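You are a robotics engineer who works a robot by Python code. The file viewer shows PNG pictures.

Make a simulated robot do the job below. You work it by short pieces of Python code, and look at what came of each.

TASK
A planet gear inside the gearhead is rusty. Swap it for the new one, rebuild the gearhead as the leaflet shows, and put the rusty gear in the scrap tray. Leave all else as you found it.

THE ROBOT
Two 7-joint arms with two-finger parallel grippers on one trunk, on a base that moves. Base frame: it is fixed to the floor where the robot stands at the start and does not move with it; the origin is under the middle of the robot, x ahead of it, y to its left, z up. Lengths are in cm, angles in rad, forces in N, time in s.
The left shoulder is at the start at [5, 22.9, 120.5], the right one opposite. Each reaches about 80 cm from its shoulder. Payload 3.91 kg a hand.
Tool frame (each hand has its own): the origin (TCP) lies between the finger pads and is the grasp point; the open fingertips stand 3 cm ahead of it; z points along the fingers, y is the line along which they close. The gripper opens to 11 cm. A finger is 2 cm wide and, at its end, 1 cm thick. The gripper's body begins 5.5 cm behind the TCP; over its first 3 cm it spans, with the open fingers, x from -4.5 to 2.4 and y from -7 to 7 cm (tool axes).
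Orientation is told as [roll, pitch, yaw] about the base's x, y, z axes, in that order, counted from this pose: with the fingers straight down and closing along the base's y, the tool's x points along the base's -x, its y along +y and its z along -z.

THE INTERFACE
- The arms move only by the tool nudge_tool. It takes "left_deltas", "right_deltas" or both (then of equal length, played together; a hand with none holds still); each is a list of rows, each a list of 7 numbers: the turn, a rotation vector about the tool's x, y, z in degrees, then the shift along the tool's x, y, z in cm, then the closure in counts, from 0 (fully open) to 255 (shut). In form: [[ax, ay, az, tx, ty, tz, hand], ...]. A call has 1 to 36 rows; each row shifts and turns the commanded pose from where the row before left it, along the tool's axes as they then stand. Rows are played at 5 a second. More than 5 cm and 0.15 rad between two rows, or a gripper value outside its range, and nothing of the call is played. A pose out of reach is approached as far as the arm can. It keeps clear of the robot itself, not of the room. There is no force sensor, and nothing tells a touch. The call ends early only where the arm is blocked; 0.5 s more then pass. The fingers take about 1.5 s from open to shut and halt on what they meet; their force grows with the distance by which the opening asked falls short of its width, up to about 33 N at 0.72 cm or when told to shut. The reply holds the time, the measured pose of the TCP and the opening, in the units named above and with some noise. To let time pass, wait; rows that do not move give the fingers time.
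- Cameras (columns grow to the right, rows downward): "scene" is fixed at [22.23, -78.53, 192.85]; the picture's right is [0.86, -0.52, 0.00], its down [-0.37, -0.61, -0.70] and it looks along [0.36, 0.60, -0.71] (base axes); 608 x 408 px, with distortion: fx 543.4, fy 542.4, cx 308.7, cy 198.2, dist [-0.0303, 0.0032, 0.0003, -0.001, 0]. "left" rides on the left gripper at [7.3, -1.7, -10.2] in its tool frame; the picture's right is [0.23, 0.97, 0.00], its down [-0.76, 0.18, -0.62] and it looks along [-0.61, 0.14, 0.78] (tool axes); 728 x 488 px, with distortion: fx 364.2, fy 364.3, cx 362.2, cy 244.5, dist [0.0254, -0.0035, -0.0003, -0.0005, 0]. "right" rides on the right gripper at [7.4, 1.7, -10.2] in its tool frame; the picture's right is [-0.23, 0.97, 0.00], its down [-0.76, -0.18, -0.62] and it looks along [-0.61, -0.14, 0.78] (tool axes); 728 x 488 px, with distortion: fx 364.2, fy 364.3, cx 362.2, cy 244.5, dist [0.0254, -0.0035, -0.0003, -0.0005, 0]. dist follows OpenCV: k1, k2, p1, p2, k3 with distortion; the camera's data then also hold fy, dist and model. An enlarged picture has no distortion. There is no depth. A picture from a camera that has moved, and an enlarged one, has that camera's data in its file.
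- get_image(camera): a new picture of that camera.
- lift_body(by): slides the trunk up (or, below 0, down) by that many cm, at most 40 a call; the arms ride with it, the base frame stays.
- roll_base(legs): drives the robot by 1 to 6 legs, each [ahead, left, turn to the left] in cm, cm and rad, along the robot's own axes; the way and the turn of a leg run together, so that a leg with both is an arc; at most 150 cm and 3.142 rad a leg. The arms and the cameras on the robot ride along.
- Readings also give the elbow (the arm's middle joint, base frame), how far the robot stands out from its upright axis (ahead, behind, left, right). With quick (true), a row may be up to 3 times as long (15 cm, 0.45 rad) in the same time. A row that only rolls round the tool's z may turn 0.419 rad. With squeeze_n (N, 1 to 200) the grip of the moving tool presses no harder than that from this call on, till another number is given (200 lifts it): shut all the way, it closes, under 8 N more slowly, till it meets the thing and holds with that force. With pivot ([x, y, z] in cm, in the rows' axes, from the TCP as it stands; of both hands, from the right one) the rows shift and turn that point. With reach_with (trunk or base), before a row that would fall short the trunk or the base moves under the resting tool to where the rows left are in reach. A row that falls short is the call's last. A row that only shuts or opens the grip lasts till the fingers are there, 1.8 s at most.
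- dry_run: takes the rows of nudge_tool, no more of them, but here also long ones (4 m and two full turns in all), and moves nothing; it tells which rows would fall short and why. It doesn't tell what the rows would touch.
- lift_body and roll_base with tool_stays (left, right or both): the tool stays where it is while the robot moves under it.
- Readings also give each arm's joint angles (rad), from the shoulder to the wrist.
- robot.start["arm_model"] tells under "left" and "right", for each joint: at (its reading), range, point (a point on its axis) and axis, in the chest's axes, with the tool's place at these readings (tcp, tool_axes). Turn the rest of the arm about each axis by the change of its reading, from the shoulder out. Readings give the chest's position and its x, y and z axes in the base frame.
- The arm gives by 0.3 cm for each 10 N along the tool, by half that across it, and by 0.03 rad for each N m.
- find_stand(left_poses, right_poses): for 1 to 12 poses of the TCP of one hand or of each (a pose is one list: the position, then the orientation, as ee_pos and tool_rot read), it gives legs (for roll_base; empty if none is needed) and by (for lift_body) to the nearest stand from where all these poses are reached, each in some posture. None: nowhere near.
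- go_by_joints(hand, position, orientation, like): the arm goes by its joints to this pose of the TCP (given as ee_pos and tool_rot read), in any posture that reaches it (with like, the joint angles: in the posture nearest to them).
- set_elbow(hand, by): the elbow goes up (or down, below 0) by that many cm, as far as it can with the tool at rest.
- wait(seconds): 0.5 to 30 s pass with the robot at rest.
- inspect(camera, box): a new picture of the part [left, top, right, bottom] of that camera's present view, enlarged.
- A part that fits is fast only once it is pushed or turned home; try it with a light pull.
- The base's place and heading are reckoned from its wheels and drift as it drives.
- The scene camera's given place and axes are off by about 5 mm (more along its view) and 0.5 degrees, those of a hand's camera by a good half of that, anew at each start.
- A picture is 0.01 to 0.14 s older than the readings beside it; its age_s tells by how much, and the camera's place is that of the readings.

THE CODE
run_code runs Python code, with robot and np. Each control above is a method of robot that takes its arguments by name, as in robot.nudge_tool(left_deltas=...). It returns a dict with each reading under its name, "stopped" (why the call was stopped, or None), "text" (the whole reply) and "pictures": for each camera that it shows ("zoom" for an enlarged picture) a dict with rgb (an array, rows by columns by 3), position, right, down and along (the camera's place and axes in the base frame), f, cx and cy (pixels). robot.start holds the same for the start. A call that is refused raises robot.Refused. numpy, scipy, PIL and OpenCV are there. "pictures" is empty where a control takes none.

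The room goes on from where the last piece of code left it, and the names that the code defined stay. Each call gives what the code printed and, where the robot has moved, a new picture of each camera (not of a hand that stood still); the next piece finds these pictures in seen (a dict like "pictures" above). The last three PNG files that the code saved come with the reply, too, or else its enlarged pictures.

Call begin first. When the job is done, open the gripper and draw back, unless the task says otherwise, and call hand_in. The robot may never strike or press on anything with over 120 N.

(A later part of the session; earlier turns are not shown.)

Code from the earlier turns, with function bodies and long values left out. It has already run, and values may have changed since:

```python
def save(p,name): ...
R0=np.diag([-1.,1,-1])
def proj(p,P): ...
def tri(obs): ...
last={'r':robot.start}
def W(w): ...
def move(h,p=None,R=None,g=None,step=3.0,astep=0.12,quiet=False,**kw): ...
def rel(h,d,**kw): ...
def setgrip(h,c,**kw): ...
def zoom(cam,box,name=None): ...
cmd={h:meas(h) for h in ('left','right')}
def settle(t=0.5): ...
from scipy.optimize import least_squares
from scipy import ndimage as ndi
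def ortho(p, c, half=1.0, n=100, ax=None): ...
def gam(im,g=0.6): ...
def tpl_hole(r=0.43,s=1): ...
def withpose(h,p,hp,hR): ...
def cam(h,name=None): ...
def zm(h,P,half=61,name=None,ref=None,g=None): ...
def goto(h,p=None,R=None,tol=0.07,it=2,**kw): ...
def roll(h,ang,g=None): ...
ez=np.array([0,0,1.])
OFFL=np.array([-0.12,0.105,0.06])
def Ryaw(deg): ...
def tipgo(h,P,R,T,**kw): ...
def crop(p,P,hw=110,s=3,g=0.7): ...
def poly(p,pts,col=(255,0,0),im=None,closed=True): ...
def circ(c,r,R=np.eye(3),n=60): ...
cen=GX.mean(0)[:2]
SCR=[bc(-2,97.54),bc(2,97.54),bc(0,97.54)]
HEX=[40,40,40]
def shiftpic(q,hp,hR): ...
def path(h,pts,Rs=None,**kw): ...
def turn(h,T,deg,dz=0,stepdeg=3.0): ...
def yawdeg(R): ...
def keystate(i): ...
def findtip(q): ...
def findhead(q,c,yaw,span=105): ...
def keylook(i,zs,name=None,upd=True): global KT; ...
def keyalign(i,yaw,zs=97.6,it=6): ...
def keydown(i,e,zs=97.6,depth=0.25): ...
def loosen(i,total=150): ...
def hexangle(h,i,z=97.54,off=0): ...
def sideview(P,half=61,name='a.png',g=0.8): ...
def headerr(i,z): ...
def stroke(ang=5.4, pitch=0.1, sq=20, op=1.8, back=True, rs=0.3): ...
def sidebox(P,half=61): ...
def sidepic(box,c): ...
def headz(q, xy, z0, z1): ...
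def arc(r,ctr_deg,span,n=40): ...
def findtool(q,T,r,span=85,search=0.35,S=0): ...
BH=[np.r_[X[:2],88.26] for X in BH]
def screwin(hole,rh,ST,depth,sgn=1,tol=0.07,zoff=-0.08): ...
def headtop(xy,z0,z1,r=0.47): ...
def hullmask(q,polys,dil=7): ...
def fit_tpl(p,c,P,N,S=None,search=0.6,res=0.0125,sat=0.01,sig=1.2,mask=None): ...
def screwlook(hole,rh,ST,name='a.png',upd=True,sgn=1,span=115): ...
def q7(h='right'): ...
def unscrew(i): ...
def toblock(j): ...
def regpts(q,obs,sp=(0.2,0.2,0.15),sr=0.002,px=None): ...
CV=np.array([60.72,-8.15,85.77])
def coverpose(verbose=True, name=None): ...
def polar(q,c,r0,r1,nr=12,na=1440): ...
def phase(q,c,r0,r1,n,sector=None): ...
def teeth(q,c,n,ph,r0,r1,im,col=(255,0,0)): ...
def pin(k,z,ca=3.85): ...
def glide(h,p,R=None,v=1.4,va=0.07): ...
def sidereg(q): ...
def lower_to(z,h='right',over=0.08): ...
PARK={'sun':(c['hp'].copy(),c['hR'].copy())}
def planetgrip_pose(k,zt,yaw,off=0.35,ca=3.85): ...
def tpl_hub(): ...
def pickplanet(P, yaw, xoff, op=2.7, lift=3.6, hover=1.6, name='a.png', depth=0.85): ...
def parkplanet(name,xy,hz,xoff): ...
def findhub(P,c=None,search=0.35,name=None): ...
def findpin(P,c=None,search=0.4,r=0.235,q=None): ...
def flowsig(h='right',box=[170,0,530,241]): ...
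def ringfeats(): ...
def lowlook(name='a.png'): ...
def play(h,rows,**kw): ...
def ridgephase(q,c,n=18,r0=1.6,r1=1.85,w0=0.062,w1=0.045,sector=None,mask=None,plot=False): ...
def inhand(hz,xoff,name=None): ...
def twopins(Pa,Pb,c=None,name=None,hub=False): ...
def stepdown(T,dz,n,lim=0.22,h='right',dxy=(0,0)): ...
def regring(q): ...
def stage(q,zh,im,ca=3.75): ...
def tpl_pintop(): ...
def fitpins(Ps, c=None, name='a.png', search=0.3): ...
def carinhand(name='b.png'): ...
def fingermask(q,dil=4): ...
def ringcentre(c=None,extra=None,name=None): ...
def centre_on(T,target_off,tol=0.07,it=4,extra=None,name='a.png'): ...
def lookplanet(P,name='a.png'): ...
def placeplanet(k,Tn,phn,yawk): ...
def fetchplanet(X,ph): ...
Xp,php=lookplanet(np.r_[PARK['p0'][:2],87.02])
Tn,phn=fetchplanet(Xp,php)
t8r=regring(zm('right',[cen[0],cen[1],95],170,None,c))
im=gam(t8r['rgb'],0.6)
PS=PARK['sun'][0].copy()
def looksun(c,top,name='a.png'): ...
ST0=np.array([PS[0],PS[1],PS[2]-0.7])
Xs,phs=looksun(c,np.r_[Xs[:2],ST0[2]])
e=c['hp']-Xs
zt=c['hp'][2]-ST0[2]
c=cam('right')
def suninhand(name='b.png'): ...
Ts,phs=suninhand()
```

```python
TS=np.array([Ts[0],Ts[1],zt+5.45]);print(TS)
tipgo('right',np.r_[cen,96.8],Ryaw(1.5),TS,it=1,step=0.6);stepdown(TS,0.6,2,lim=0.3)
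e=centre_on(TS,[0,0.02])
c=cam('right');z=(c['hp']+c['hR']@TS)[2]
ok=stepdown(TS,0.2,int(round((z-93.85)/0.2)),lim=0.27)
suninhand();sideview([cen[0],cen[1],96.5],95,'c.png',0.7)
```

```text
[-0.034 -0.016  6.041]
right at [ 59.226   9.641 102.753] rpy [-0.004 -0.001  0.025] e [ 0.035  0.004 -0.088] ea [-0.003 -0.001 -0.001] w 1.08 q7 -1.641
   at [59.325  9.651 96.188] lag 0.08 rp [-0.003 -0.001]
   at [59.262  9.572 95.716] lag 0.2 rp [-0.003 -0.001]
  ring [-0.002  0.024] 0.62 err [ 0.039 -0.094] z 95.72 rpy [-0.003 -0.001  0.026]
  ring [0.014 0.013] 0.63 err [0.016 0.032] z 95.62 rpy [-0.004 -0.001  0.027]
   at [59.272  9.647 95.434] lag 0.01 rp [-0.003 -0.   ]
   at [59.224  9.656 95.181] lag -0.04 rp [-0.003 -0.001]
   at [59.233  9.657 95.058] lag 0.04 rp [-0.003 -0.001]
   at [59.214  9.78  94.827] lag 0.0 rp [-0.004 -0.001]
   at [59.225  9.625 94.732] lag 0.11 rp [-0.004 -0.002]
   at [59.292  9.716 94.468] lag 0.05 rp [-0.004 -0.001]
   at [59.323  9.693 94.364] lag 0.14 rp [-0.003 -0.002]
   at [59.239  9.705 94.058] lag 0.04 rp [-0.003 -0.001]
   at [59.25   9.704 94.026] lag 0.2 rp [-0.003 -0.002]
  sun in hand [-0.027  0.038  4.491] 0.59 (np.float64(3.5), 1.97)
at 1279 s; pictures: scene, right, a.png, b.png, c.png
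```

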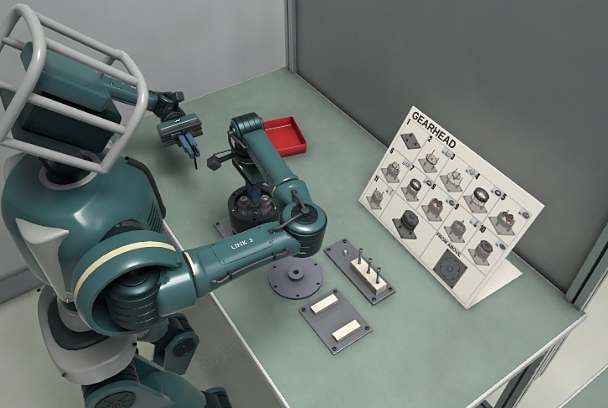

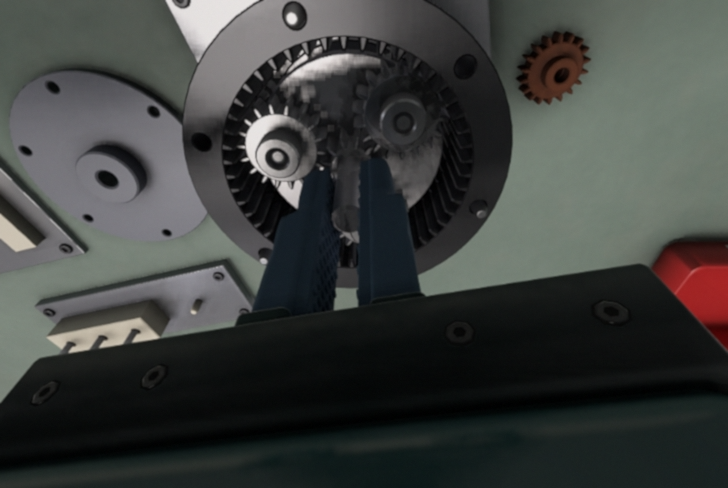

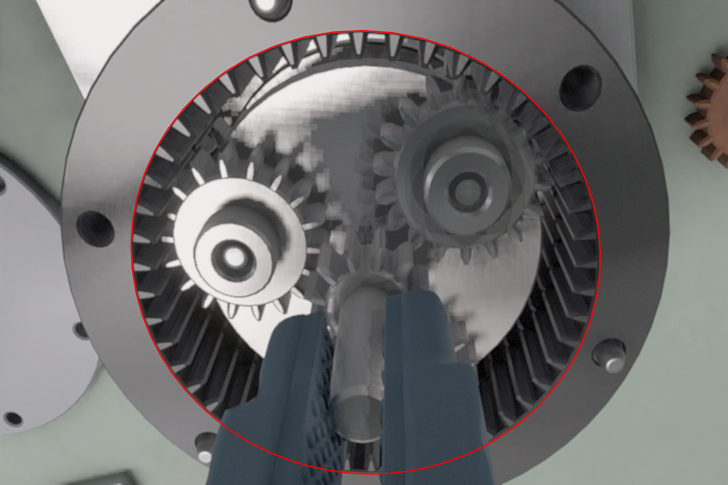

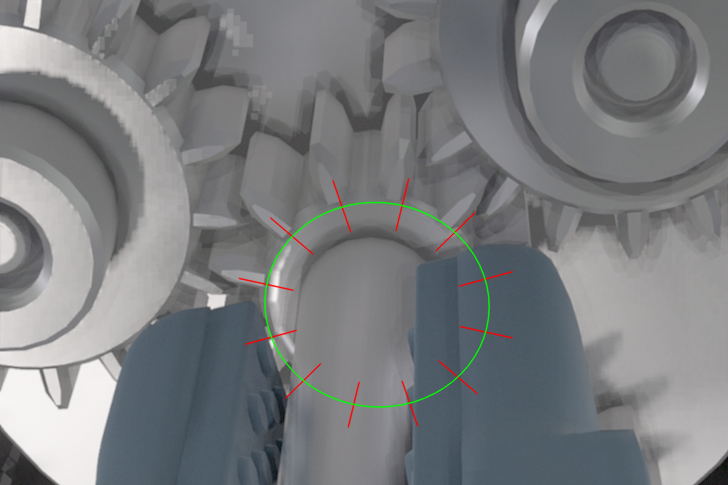

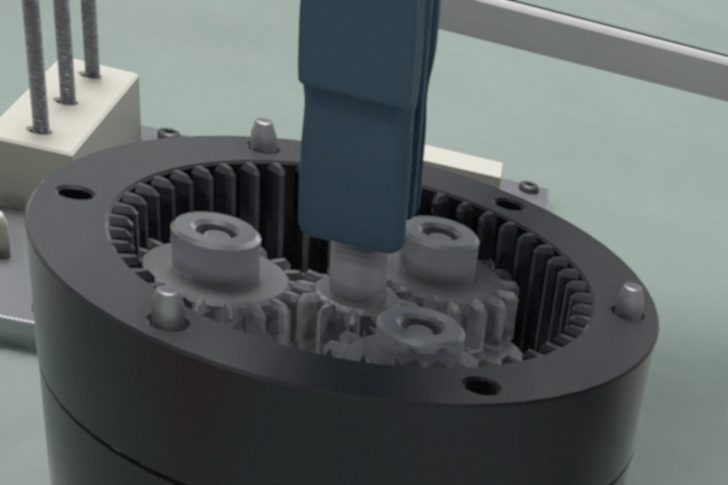

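```python
setgrip('right',W(2.6));rel('right',[0,0,4],step=0.5,quiet=True);settle();c=cam('right')
X,s,c=ringcentre(c);Xs,_=looksun(c,np.r_[cen,99.35],'b.png');print('shaft rel ring',Xs[:2]-X[:2]);SH=Xs[:2]-X[:2]
sideview([cen[0],cen[1],96.5],95,'c.png',0.7)
setgrip('right',W(5.4));move('right',[60,-6,105],[0,0,0],quiet=True);c=goto('right',CV+[0,0,9],[0,0,0],it=1)
def fitcover(q,c0,a0,ks=range(6),search=0.5,mask=None):
    Xs=[];K=[]
    for k in ks:
        a=np.radians(a0+60*k);P=np.array(c0)+5.8*np.array([np.cos(a),np.sin(a),0]);X,s=fit_tpl(q,P,*tpl_hole(),search=search,mask=mask)
        if s>0.5: Xs.append(X);K.append(k)
    Xs=np.array(Xs);K=np.array(K)
    f=lambda x:(np.c_[x[0]+x[3]*np.cos(np.radians(x[2]+60*K)),x[1]+x[3]*np.sin(np.radians(x[2]+60*K))]-Xs[:,:2]).ravel()
    o=least_squares(f,[c0[0],c0[1],a0,5.8]);print('  cover',o.x,'n',len(K),'rms',f(o.x).std().round(3));return o.x
q=zm('right',CV,170,None,c);x=fitcover(q,np.r_[CV[:2],85.72],5.5)
```

```text
right width 2.6
  sun [59.275  9.726 99.23 ] 0.66 (np.float64(6.375), 2.23)
shaft rel ring [0.067 0.098]
right width 5.36
right at [60.653 -8.202 94.768] rpy [-0.001 -0.001  0.001] e [-0.067 -0.052 -0.002] ea [-0.001 -0.001  0.001] w 5.36 q7 -1.836
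  cover [60.739 -8.161  4.246  5.785] n 4 rms 0.004
at 1288 s; pictures: scene, right, b.png, c.png
```

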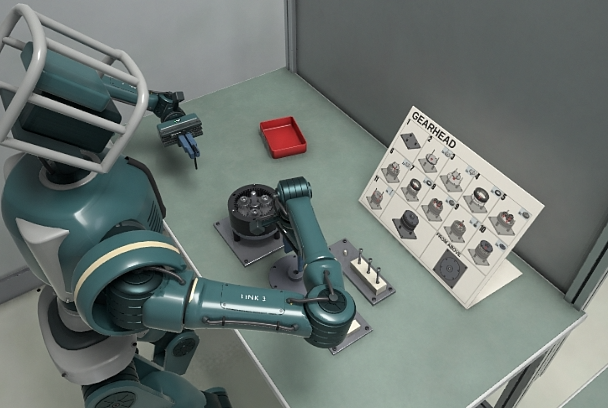

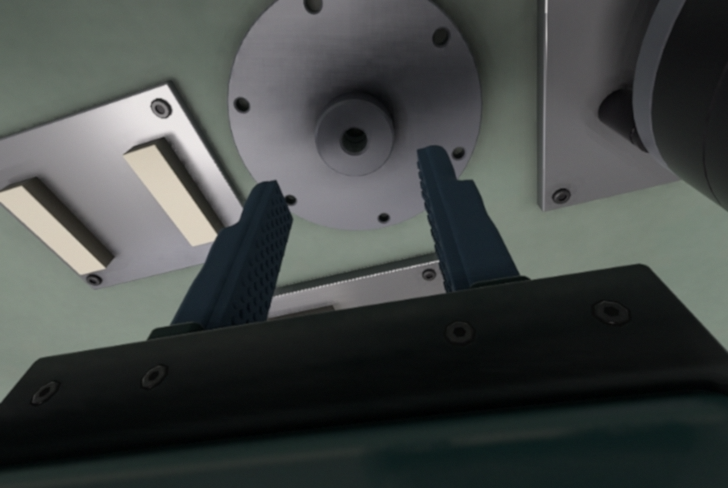

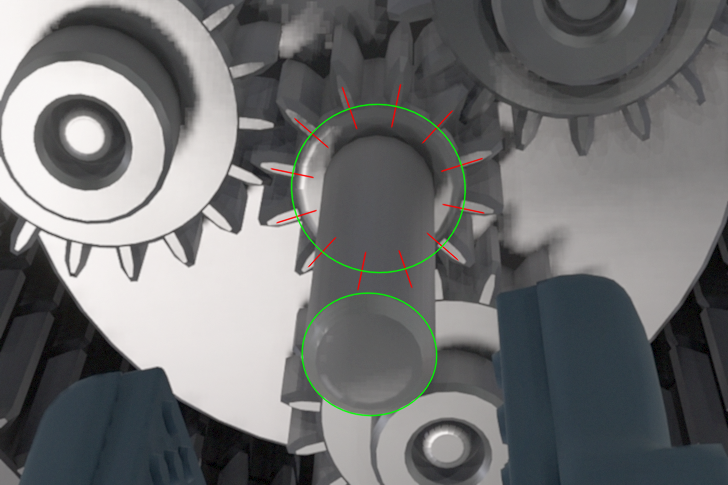

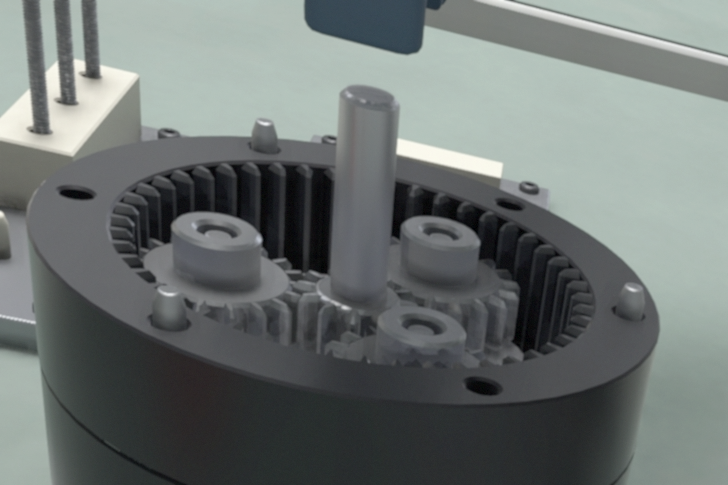

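```python
CV=np.array([x[0],x[1],85.72]);CVA=x[2]
c=goto('right',CV+[0,0,4.5],[0,0,0],it=1,step=1);c=goto('right',CV+[0,0,3.12],[0,0,0],it=1,step=0.5)
setgrip('right',255,squeeze_n=200);settle();rel('right',[0,0,0.6],step=0.15,quiet=True);settle()
xc=coverpose(name='a.png')
glide('right',[CV[0],CV[1],104.2],v=1.0)
TCV=R0@xc[:3];yawc=3.85-CVA-np.degrees(xc[5]);RCV=Ryaw(yawc);print(TCV,yawc)
glide('right',np.r_[cen+SH*0.5,101.0]-RCV@TCV,RCV,v=1.0)
c=tipgo('right',np.r_[cen+SH*0.5,100.7],RCV,TCV,it=2,step=0.5);xc=coverpose()
sideview([cen[0],cen[1],98],110,'b.png',0.7)
```

```text
right at [60.896 -8.199 90.212] rpy [0.003 0.007 0.004] e [ 0.157 -0.038 -0.008] ea [0.003 0.007 0.004] w 5.36 q7 -1.864
right at [60.704 -8.058 88.798] rpy [-0.001 -0.002 -0.005] e [-0.034  0.103 -0.042] ea [-0.001 -0.002 -0.005] w 5.36 q7 -1.848
right width 3.91
  cover in hand [ 0.151 -0.006 -3.144  0.004  0.005  0.007] n 4 w 3.91 z 89.48904041241533
[-0.151 -0.006  3.144] -0.8136027328403233
right at [ 59.174   9.774 104.066] rpy [-0.001 -0.002 -0.015] e [0.066 0.095 0.222] ea [-0.001 -0.002 -0.001] w 3.91 q7 -1.597
  cover in hand [ 0.154 -0.006 -3.184  0.004  0.011  0.007] n 4 w 3.91 z 104.06585399810359
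at 1310 s; pictures: scene, right, a.png, b.png
```

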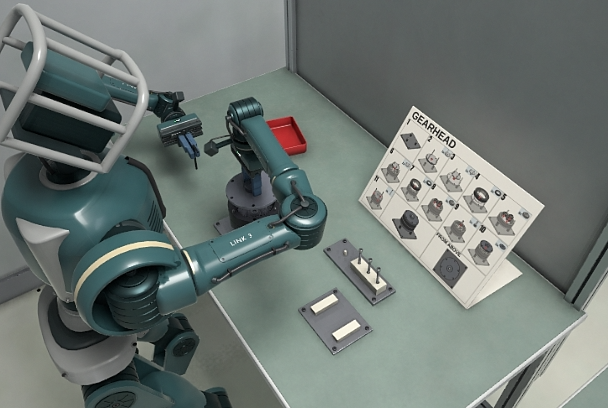

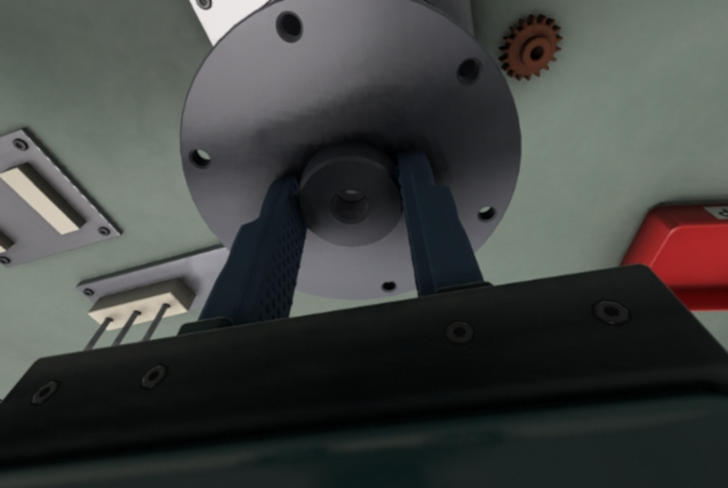

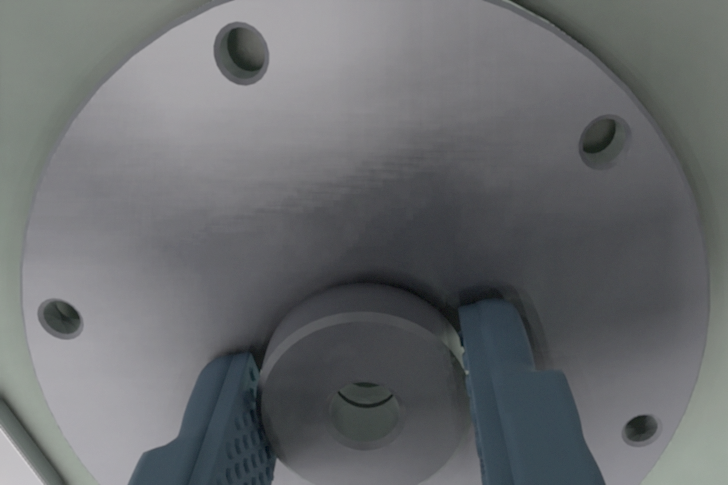

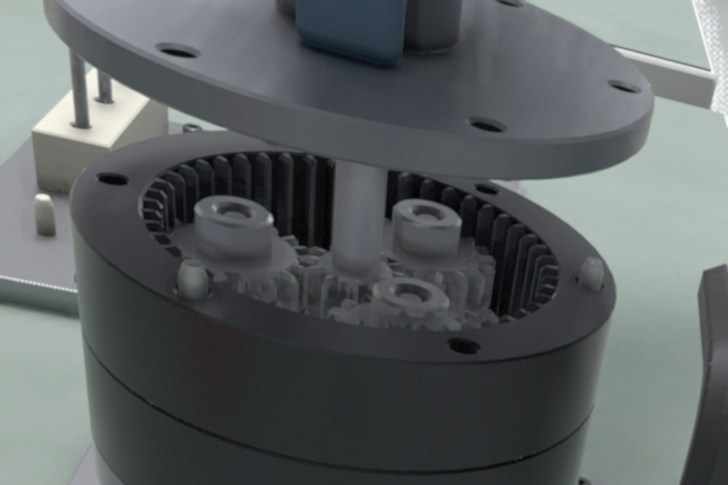

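```python
TCV=R0@xc[:3]
rel('right',[-0.06,-0.09,-0.45],step=0.15,quiet=True);settle()
Pm=[]
for k in range(3):
    rel('right',[0,0,-0.03],quiet=True);settle();c=cam('right');Pm.append(c['hp']+c['hR']@TCV)
print(np.array(Pm))
ok=stepdown(TCV,0.25,5,lim=0.3)
if ok: ok=stepdown(TCV,0.4,3,lim=0.3)
xc=coverpose(name='a.png');s=sideview([cen[0],cen[1],97],110,'b.png',0.7)
```

```text
[[ 59.316   9.616 100.315]
 [ 59.176   9.618 100.336]
 [ 59.176   9.618 100.336]]
   at [59.265  9.689 99.991] lag -0.1 rp [-0.002 -0.002]
   at [59.288  9.724 99.865] lag 0.03 rp [-0.001 -0.002]
   at [59.233  9.641 99.509] lag -0.08 rp [-0.002 -0.001]
   at [59.283  9.645 99.322] lag -0.01 rp [-0.002 -0.002]
   at [59.228  9.694 99.084] lag -0.0 rp [-0.001 -0.002]
   at [59.209  9.653 98.695] lag 0.01 rp [-0.002 -0.   ]
   at [59.3    9.693 98.319] lag 0.04 rp [-0.003 -0.001]
   at [59.237  9.662 97.831] lag -0.05 rp [-0.001 -0.001]
  cover in hand [ 0.153 -0.004 -3.162  0.003  0.007  0.006] n 4 w 3.91 z 101.01530529370508
at 1325 s; pictures: scene, right, a.png, b.png
```

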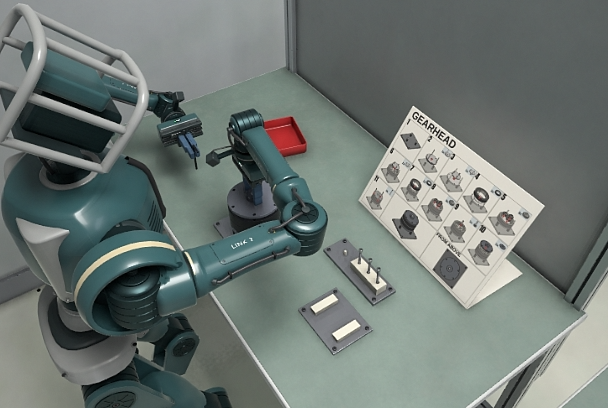

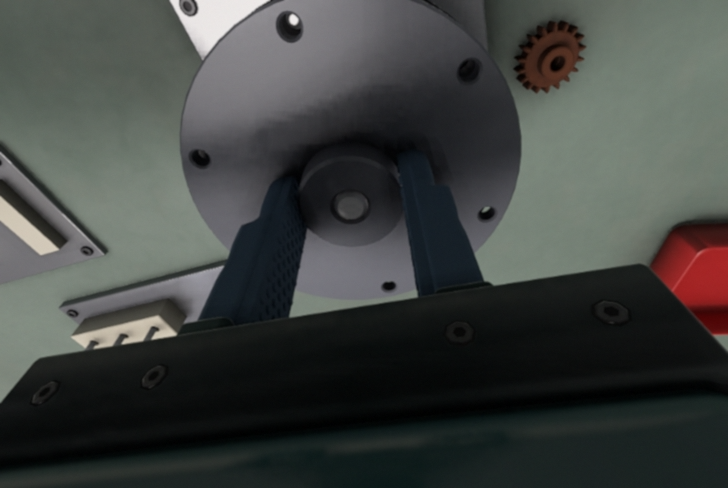

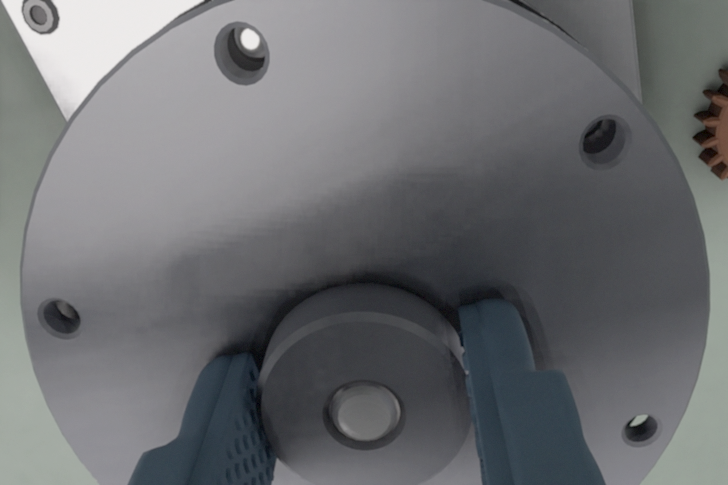

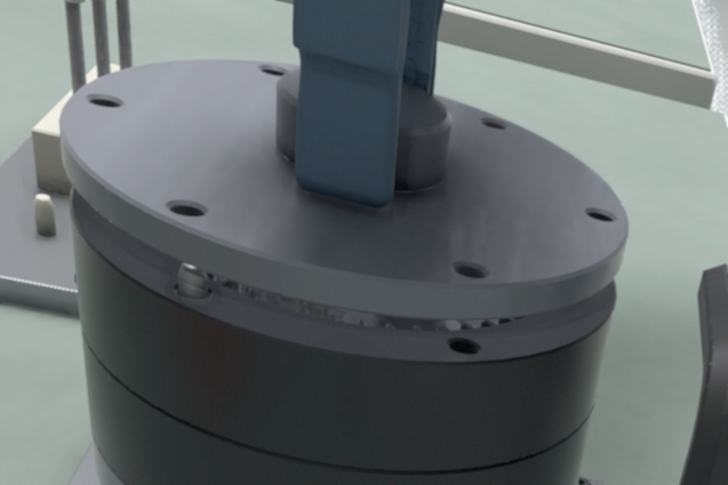

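```python
ok=stepdown(TCV,0.18,6,lim=0.22)
c=cam('right');z=(c['hp']+c['hR']@TCV)[2]
if z<97.2:
    rel('right',[0,0,0.1],quiet=True);setgrip('right',W(5.6));rel('right',[0,0,4],step=0.6,quiet=True);setgrip('right',0)
    c=goto('right',[57.5,9.6,107],[0,0,0],it=0);q=zm('right',np.r_[cen,97],140,'a.png',c,0.7);x=fitcover(q,np.r_[cen,97.0],3.85)
s=sideview([cen[0],cen[1],96],110,'b.png',0.7)
```

```text
at [59.307  9.701 97.804] lag 0.15 rp [-0.001 -0.001]
   at [59.278  9.607 97.542] lag 0.07 rp [-0.002 -0.001]
   at [59.227  9.748 97.334] lag 0.04 rp [-0.002 -0.003]
   at [59.213  9.697 97.117] lag 0.01 rp [-0.002  0.   ]
   at [59.253  9.619 97.07 ] lag 0.14 rp [-0.002 -0.   ]
   at [59.265  9.623 96.871] lag 0.12 rp [-0.001 -0.002]
right width 5.57
right width 10.99
right at [ 57.487   9.679 107.27 ] rpy [-0.    -0.002  0.   ] e [-0.013  0.079  0.27 ] ea [-0.    -0.002  0.   ] w 10.99 q7 -1.557
  cover [59.16   9.68   3.711  5.806] n 5 rms 0.002
at 1337 s; pictures: scene, right, a.png, b.png
```

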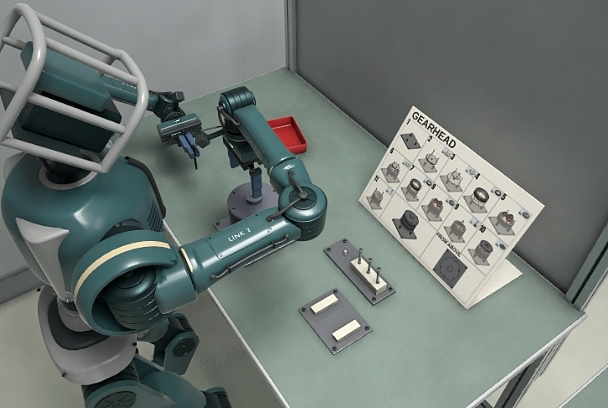

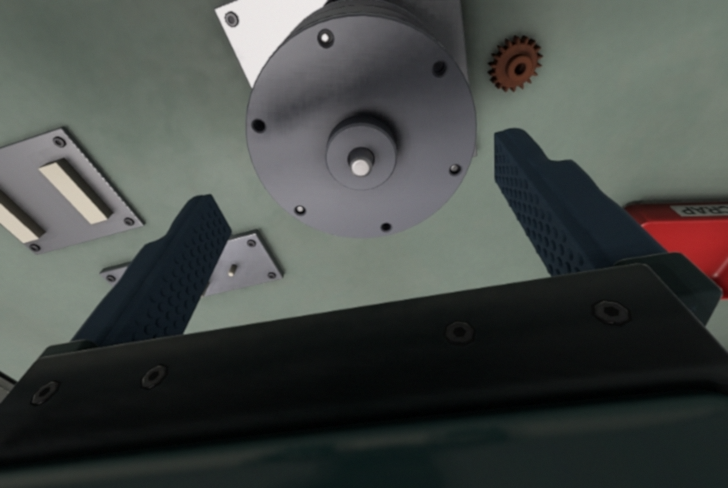

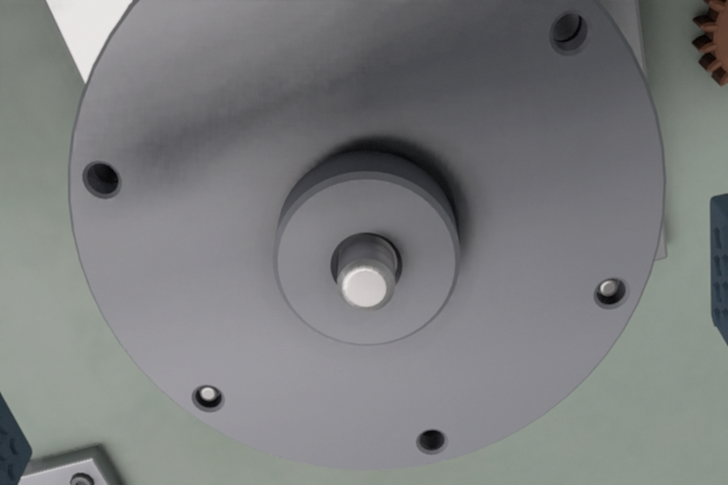

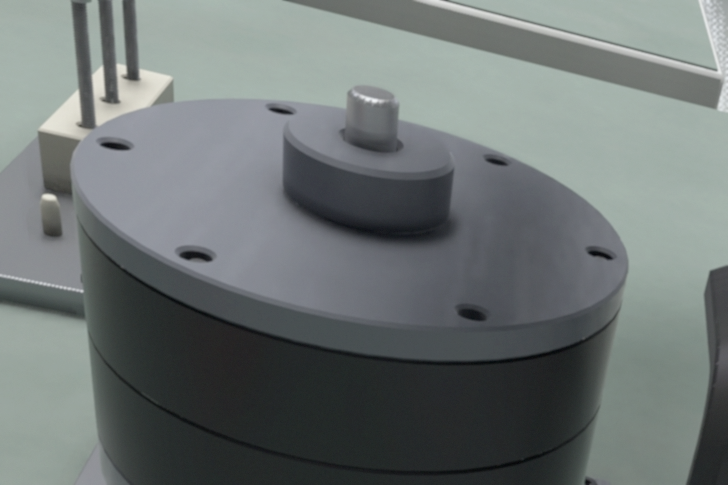

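```python
setgrip('right',W(1.9));move('right',[70,-10,106],[0,0,0],quiet=True)
def tpl_head():
    Pc,Nc,_=tpl_hole(0.325);P2,N2,_=tpl_hole(0.46);return np.vstack([Pc,P2]),np.vstack([Nc,N2]),np.r_[np.ones(72),np.zeros(72)]
def findheadR(P,c,search=0.5):
    q=zm('right',P,61,None,c);X,s=fit_tpl(q,P,*tpl_head(),search=search,res=0.01,sig=1.5);return X,s,q
OB=[[],[],[]];ims=[]
for pp,rpy in (([74,-18,101],[0,0,0]),([75,-17,101],[0,0,-1.57])):
    c=goto('right',pp,rpy,it=0)
    for j in range(3):
        X,s,q=findheadR(np.r_[BH[j][:2],93.55],c,0.6);OB[j].append((q,proj(q,X)[0]));a=crop(q,X,hw=110,s=1);ims.append(poly(a,circ(X,0.46)));print(j,X,s)
save(np.hstack(ims),'a.png')
HB=[tri(o) for o in OB];print(HB)
```

```text
right width 1.84
right at [ 74.248 -18.064 101.357] rpy [-0.001 -0.003 -0.001] e [ 0.248 -0.064  0.357] ea [-0.001 -0.003 -0.001] w 1.84 q7 -2.379
0 [ 74.838 -14.579  93.55 ] 0.6910577416419983
1 [ 75.067 -18.074  93.55 ] 0.7584055662155151
2 [ 75.17  -21.214  93.55 ] 0.7637361884117126
right at [ 75.146 -16.921 101.328] rpy [-0.004 -0.002 -1.571] e [0.146 0.079 0.328] ea [-0.002  0.004 -0.001] w 1.84 q7 -0.819
0 [ 74.868 -14.377  93.55 ] 0.56488436460495
1 [ 75.025 -18.034  93.55 ] 0.8378835320472717
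2 [ 75.159 -21.155  93.55 ] 0.4203181564807892
[(array([ 74.878, -14.497,  93.351]), [0.079, 0.079]), (array([ 75.04 , -18.049,  93.574]), [0.027, 0.027]), (array([ 75.166, -21.199,  93.523]), [0.025, 0.025])]
at 1346 s; pictures: scene, right, a.png
```

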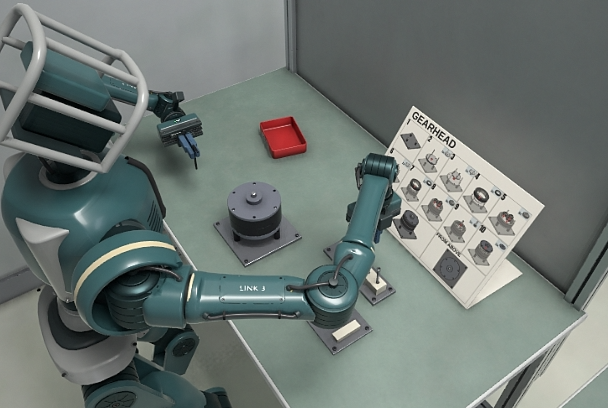

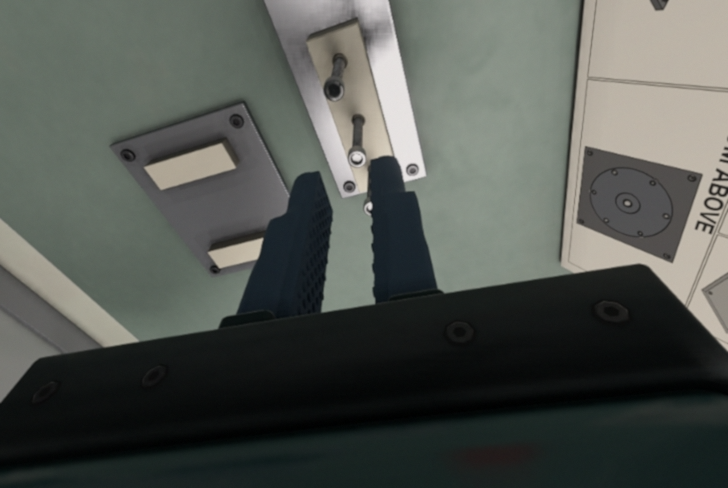

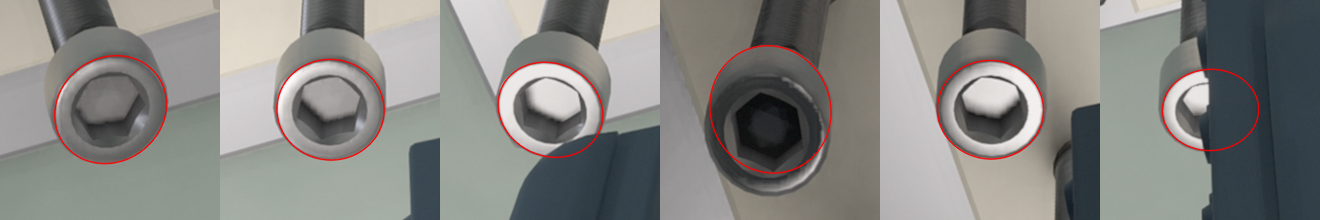

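```python
def pickscrew(j):
    H=np.r_[OBX[j][:2],93.55];T=np.array([0,0,2.3])
    move('right',H+[0,0,8],[0,0,0],quiet=True);tipgo('right',H+[0,0,1.6],Ryaw(0),T,it=1,step=1.5)
    for dz in (0.8,0):
        c=cam('right');X,s,q=findheadR(H,c,0.35);e=c['hp']+c['hR']@T-X;print('  head',X-H,round(s,2),e)
        if s<0.45: e[:2]=(c['hp']+c['hR']@T-H)[:2]
        rel('right',[-0.8*e[0],-0.8*e[1],dz-e[2]],step=0.3,quiet=True);settle()
    setgrip('right',255,squeeze_n=25);settle();c=cam('right');zt=c['hp'][2]-93.55
    d=BH[j][:2]-c['hp'][:2];rel('right',[0.6*d[0],0.6*d[1],0.3],step=0.15,quiet=True)
    rel('right',[0,0,3],step=0.3,quiet=True);settle();print('  head top at tool z',zt,'w',last['r']['right_gripper_width']);return np.array([0,0,zt+7.6])
def feedscrew(i,ST):
    p=cmd['right'][0];glide('right',[p[0]-2,-6,p[2]]);glide('right',[p[0]-2,-6,100.3+ST[2]]);H=np.r_[SCR[i][:2],97.0]
    glide('right',H+[0,0,3.3+ST[2]]);tipgo('right',H+[0,0,1.5],Ryaw(0),ST,it=1,step=0.8)
    ST2=screwin(H,0.43,ST,1.0,zoff=0)
    if ST2 is None: raise Exception('not in')
    # bring the head over the hole while going down
    ok=stepdown(ST2,0.8,4,lim=0.35,dxy=(cmd['right'][1]@ST2)[:2]*0.8)
    return ok,ST2
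OBX=[np.array([74.85,-14.58]),HB[1][0],HB[2][0]]
ST=pickscrew(0);ok,ST=feedscrew(2,ST);sideview(SCR[2]+[0,0,1],80,'b.png')
```

```text
right at [ 74.879 -14.517  97.423] rpy [ 0.004 -0.001  0.002] e [ 0.029  0.063 -0.027] ea [ 0.004 -0.001  0.002] w 1.84 q7 -2.349
  head [-0.267  0.218  0.   ] 0.43 [ 0.3   -0.147  1.573]
  head [-0.18   0.034  0.   ] 0.56 [ 0.008 -0.205  0.852]
right width 0.94
  head top at tool z 2.312782736694359 w 0.94
right at [ 64.974   9.98  108.4  ] rpy [ 0.004 -0.001  0.001] e [-0.039 -0.031 -0.013] ea [ 0.004 -0.001  0.001] w 0.94 q7 -1.826
  ST [-0.026 -0.009  9.913] 0.59 hole [ 0.053 -0.033  0.   ] 0.6 err [-0.059  0.035  1.487]
  ST [-0.026 -0.009  9.913] 0 hole [ 0.105 -0.032  0.   ] 0.61 err [0.019 0.006 0.502]
  depth -0.36389950191284015 w 0.94
  depth -0.8527434584533893
   at [65.063 10.006 95.275] lag -0.07 rp [ 0.004 -0.   ]
   at [64.967  9.962 94.396] lag -0.15 rp [ 0.004 -0.   ]
   at [65.121  9.997 93.761] lag 0.01 rp [ 0.004 -0.   ]
   at [64.96  10.023 92.972] lag 0.03 rp [ 0.005 -0.001]
at 1385 s; pictures: scene, right, a.png, b.png
```

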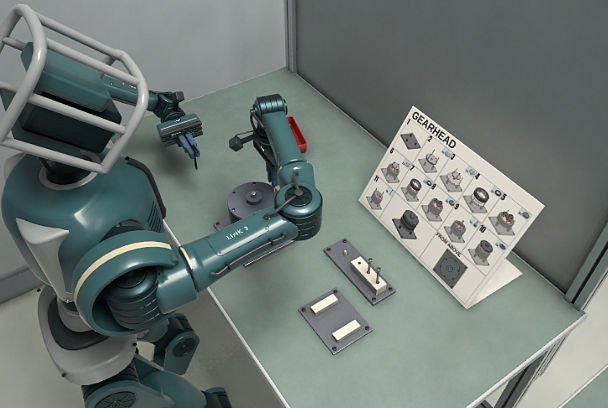

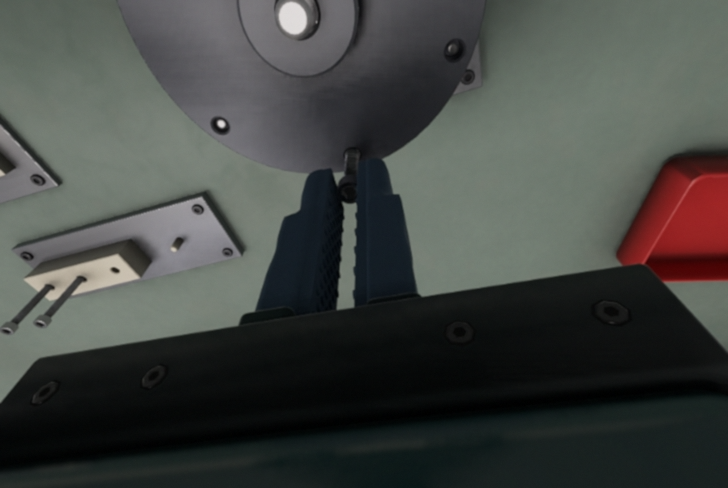

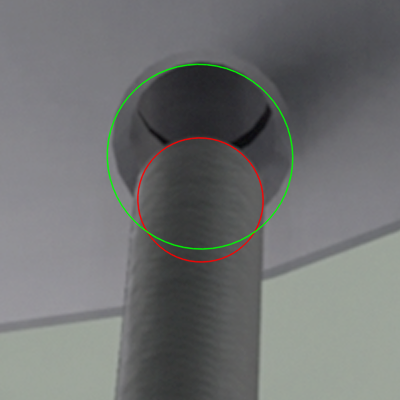

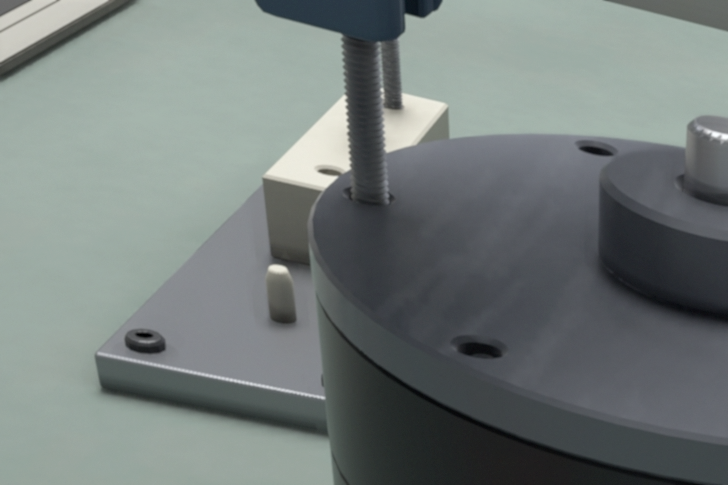

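```python
def headz(q,xy,z0,z1,dxs=np.arange(-0.3,0.31,0.025)):
    g=np.log(q['rgb'].astype(float).mean(2)+8);gx=ndi.gaussian_filter(g,1.0,order=(0,1));gy=ndi.gaussian_filter(g,1.0,order=(1,0))
    zs=np.arange(z0,z1,0.01);sc=0
    for r,dz in ((0.325,0),(0.47,-0.02)):
        C=np.array(circ(np.array([xy[0],xy[1],dz]),r,n=32));P=C[None,None]+zs[:,None,None,None]*ez+dxs[None,:,None,None]*np.array([1.,0,0])
        U=proj(q,P.reshape(-1,3)).reshape(len(zs),len(dxs),32,2);T=np.roll(U,-1,2)-np.roll(U,1,2);N=np.stack([T[...,1],-T[...,0]],-1);N/=np.linalg.norm(N,axis=-1,keepdims=True)
        a=ndi.map_coordinates(gx,[U[...,1],U[...,0]],order=1)*N[...,0]+ndi.map_coordinates(gy,[U[...,1],U[...,0]],order=1)*N[...,1]
        sc=sc+np.sqrt(np.abs(a)).mean(-1)
    i,j=np.unravel_index(sc.argmax(),sc.shape);return round(float(sc[i,j]),2),round(float(zs[i]),2),round(float(dxs[j]),2)
def cwstroke(ang=5.4,pre=0.08,down=0.086,sq=20,op=1.8,rs=0.3):
    n=int(np.ceil(ang/rs/2));d=np.degrees(ang)/(2*n)
    ok=play('right',[[0,0,0,0,0,0,255]],squeeze_n=sq)
    ok=ok and play('right',[[0,0,0,0,0,pre+down*0.3,255]]+[[0,0,d,0,0,0,255]]*n+[[0,0,0,0,0,down*0.7,255]]+[[0,0,d,0,0,0,255]]*n)
    r=last['r'];print('  stroke w',r['right_gripper_width'],'p',r['right_ee_pos'],'q7',r['right_joint angles'][6],'ok',ok)
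    if ok:
        play('right',[[0,0,0,0,0,0,W(op)]]);ok=play('right',[[0,0,0,0,0,-pre,W(op)]]+[[0,0,-d,0,0,0,W(op)]]*(2*n))
    return ok
def seatscrew(i,ST):
    c=cam('right');z=(c['hp']+c['hR']@ST)[2]
    ok=stepdown(ST,(z-90.9)/3,3,lim=0.35);ok=ok and stepdown(ST,0.17,2,lim=0.35)
    setgrip('right',W(1.8));settle()
    roll('right',-2.65-q7());settle();e,q,c=headerr(i,98.1)
    rel('right',[-e[0]*.8,-e[1]*.8,100.68-c['hp'][2]],step=0.2,quiet=True);settle();e,q,c=headerr(i,98.1)
    return ok
def runin(i,n=6):
    box,cs=sidebox(SCR[i]+[0,0,0.4]);xy=(SCR[i]+OFFL)[:2];q=sidepic(box,cs);ims=[crop(q,np.r_[xy,97.7],hw=80,s=1)['rgb']];zs=headz(q,xy,97.8,98.5);print(zs)
    for k in range(n):
        if not cwstroke(): break
        q=sidepic(box,cs);ims.append(crop(q,np.r_[xy,97.7],hw=80,s=1)['rgb']);z=headz(q,xy,zs[1]-0.15,zs[1]+0.06);print(z);dz=zs[1]-z[1];zs=z
        if dz<0.03: break
    save(np.hstack(ims),'b.png');return zs
if seatscrew(2,ST): runin(2,2)
```

```text
at [65.015 10.088 92.234] lag -0.05 rp [0.005 0.   ]
   at [65.083 10.114 91.445] lag -0.15 rp [0.003 0.   ]
   at [64.918 10.039 90.86 ] lag -0.04 rp [-0.     0.002]
   at [65.146 10.015 90.62 ] lag -0.07 rp [0.001 0.001]
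   at [65.154 10.027 90.62 ] lag 0.1 rp [ 0.003 -0.001]
right width 1.78
  head [-0.121  0.049  0.   ] 0.39 axis err [ 0.227 -0.042  0.   ] tips z 97.3620202107146
  head [-0.076  0.001  0.   ] 0.37 axis err [-0.091  0.025  0.   ] tips z 97.6545465950901
(0.33, 98.1, 0.0)
  stroke w 0.89 p [64.94, 10.0, 100.6] q7 2.754 ok True
(0.32, 98.01, 0.0)
  stroke w 0.83 p [65.06, 9.88, 100.34] q7 2.752 ok True
(0.33, 97.94, 0.0)
at 1419 s; pictures: scene, right, b.png
```

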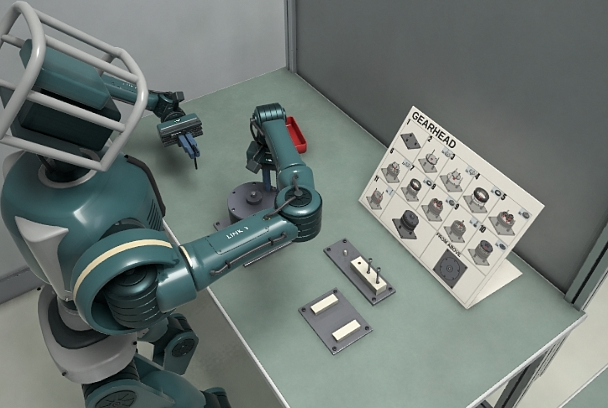

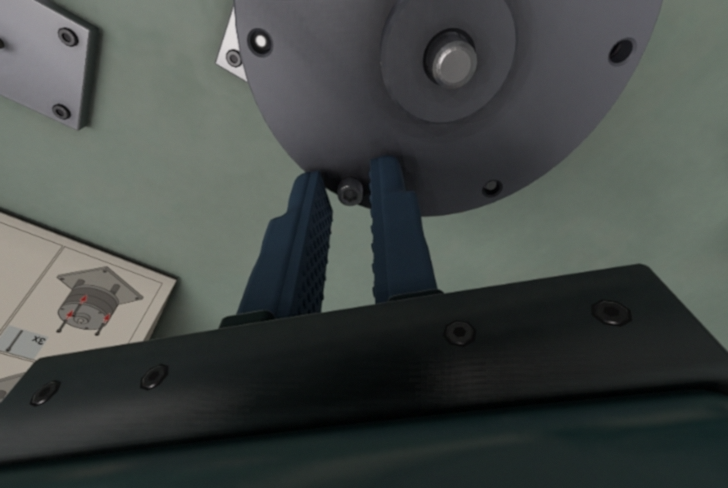

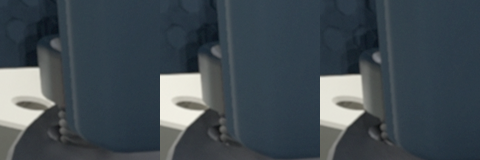

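```python
def cwstroke(ang=5.4,pre=0.05,down=0.086,sq=20,op=1.8,rs=0.3,cb=None):
    n=int(np.ceil(ang/rs/2));d=np.degrees(ang)/(2*n)
    ok=play('right',[[0,0,0,0,0,0,255]],squeeze_n=sq)
    ok=ok and play('right',[[0,0,0,0,0,pre+down*0.3,255]]+[[0,0,d,0,0,0,255]]*n+[[0,0,0,0,0,down*0.7,255]]+[[0,0,d,0,0,0,255]]*n)
    r=last['r'];print('  stroke w',r['right_gripper_width'],'p',r['right_ee_pos'],'q7',r['right_joint angles'][6],'ok',ok)
    if ok:
        play('right',[[0,0,0,0,0,0,W(op)]])
        if cb: cb()
        ok=play('right',[[0,0,0,0,0,-pre,W(op)]]+[[0,0,-d,0,0,0,W(op)]]*(2*n))
    return ok
def runin(i,n,z0,pre0=0.08):
    box,cs=sidebox(SCR[i]+[0,0,0.4]);xy=(SCR[i]+OFFL)[:2];ims=[];Z=[z0]
    def cb():
        q=sidepic(box,cs);ims.append(crop(q,np.r_[xy,97.7],hw=80,s=1)['rgb']);z=headz(q,xy,Z[-1]-0.2,Z[-1]+0.1);print('   head',z);Z.append(z[1])
    for k in range(n):
        low=cam('right')['hp'][2]-3
        if not cwstroke(pre=pre0 if k==0 else 0.02,down=0.086 if low>97.32 else 0.0,cb=cb): break
        if k>0 and Z[-2]-Z[-1]<0.045: break
    save(np.hstack(ims),'b.png');return Z
Z=runin(2,5,97.94,0.02)
```

```text
stroke w 0.82 p [65.04, 9.95, 100.37] q7 2.761 ok True
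   head (0.73, 97.85, 0.03)
  stroke w 0.87 p [64.94, 9.9, 100.13] q7 2.759 ok True
   head (0.72, 97.79, 0.0)
  stroke w 0.86 p [64.82, 9.94, 100.26] q7 2.754 ok True
   head (0.76, 97.69, 0.03)
  stroke w 0.86 p [64.97, 10.05, 100.15] q7 2.745 ok True
   head (0.72, 97.61, 0.03)
  stroke w 0.85 p [64.94, 10.02, 100.11] q7 2.754 ok True
   head (0.74, 97.6, 0.03)
at 1475 s; pictures: scene, b.png
```

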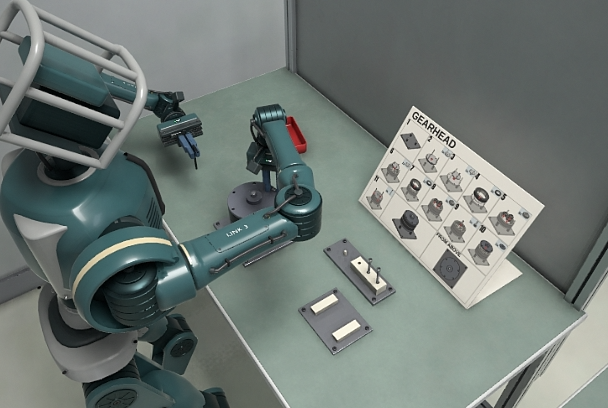

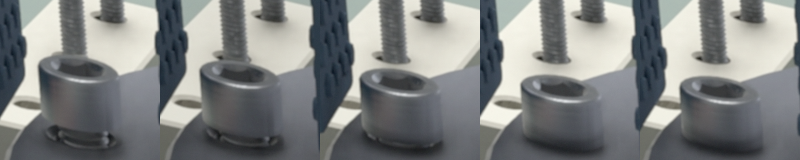

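```python
def leave():
    rel('right',[0,0,3],step=0.6,quiet=True);move('right',cmd['right'][0]+[0,0,3],[0,0,0],quiet=True)
leave();q,HEX[2]=hexangle('right',2);save(gam(ortho(q,SCR[2],0.9,300)),'c.png')
setgrip('right',W(1.9));move('right',[70,-10,106],[0,0,0],quiet=True)
ST=pickscrew(1);ok,ST=feedscrew(1,ST)
if ok and seatscrew(1,ST): Z=runin(1,8,98.1)
```

```text
hex 2 [64.901 10.117 97.54 ] 0.2532371978642467 4.014304201531672 0.8027865290641785
right width 1.84
right at [ 74.961 -17.99   97.507] rpy [ 0.     0.001 -0.003] e [-0.078  0.059  0.057] ea [ 0.     0.001 -0.003] w 1.84 q7 -2.405
  head [-0.059  0.068  0.   ] 0.45 [-0.022 -0.008  1.657]
  head [-0.046  0.048  0.   ] 0.55 [ 0.07  -0.044  0.739]
right width 0.91
  head top at tool z 2.236837288368079 w 0.91
right at [ 55.967  14.542 108.305] rpy [-0.002 -0.003 -0.001] e [-0.028  0.103 -0.031] ea [-0.002 -0.003 -0.001] w 0.91 q7 -1.522
  ST [-0.062  0.082  9.837] 0.65 hole [0.135 0.027 0.   ] 0.65 err [-0.068  0.139  1.469]
  ST [-0.062  0.082  9.837] 0 hole [0.095 0.045 0.   ] 0.59 err [-0.046 -0.093  0.526]
  ST [-0.062  0.082  9.837] 0 hole [0.072 0.066 0.   ] 0.66 err [ 0.011 -0.017  0.472]
  depth -0.2854312652872295 w 0.91
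  depth -0.9342574331274136
   at [55.965 14.498 95.3  ] lag 0.03 rp [0.003 0.005]
   at [56.194 14.521 94.471] lag 0.01 rp [0.003 0.004]
   at [55.935 14.531 93.768] lag 0.1 rp [0.003 0.004]
   at [56.15  14.465 92.843] lag -0.02 rp [0.002 0.005]
   at [56.059 14.52  92.276] lag 0.08 rp [0.003 0.004]
   at [56.002 14.502 91.654] lag 0.11 rp [0.004 0.006]
   at [55.994 14.522 90.964] lag 0.06 rp [0.003 0.005]
   at [56.012 14.434 90.719] lag -0.08 rp [0.002 0.005]
   at [56.073 14.449 90.423] lag -0.2 rp [0.002 0.004]
right width 1.82
  head [-0.146 -0.061  0.   ] 0.61 axis err [ 0.144 -0.103  0.   ] tips z 97.37761755453599
  head [-0.049  0.003  0.   ] 0.63 axis err [ 0.064 -0.056  0.   ] tips z 97.6092624834823
  stroke w 0.87 p [55.88, 14.53, 100.59] q7 2.759 ok True
   head (0.52, 98.05, -0.07)
  stroke w 0.86 p [55.83, 14.43, 100.47] q7 2.756 ok True
   head (0.51, 97.97, -0.07)
  stroke w 0.85 p [55.84, 14.53, 100.28] q7 2.756 ok True
   head (0.52, 97.88, -0.07)
  stroke w 0.86 p [55.68, 14.52, 100.27] q7 2.756 ok True
   head (0.5, 97.8, -0.07)
  stroke w 0.89 p [55.78, 14.44, 100.18] q7 2.756 ok True
   head (0.5, 97.72, -0.07)
  stroke w 0.8 p [55.81, 14.39, 100.32] q7 2.759 ok True
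   head (0.49, 97.64, -0.1)
  stroke w 0.85 p [55.87, 14.43, 100.28] q7 2.752 ok True
   head (0.49, 97.64, -0.07)
at 1610 s; pictures: scene, right, c.png, a.png, b.png
```

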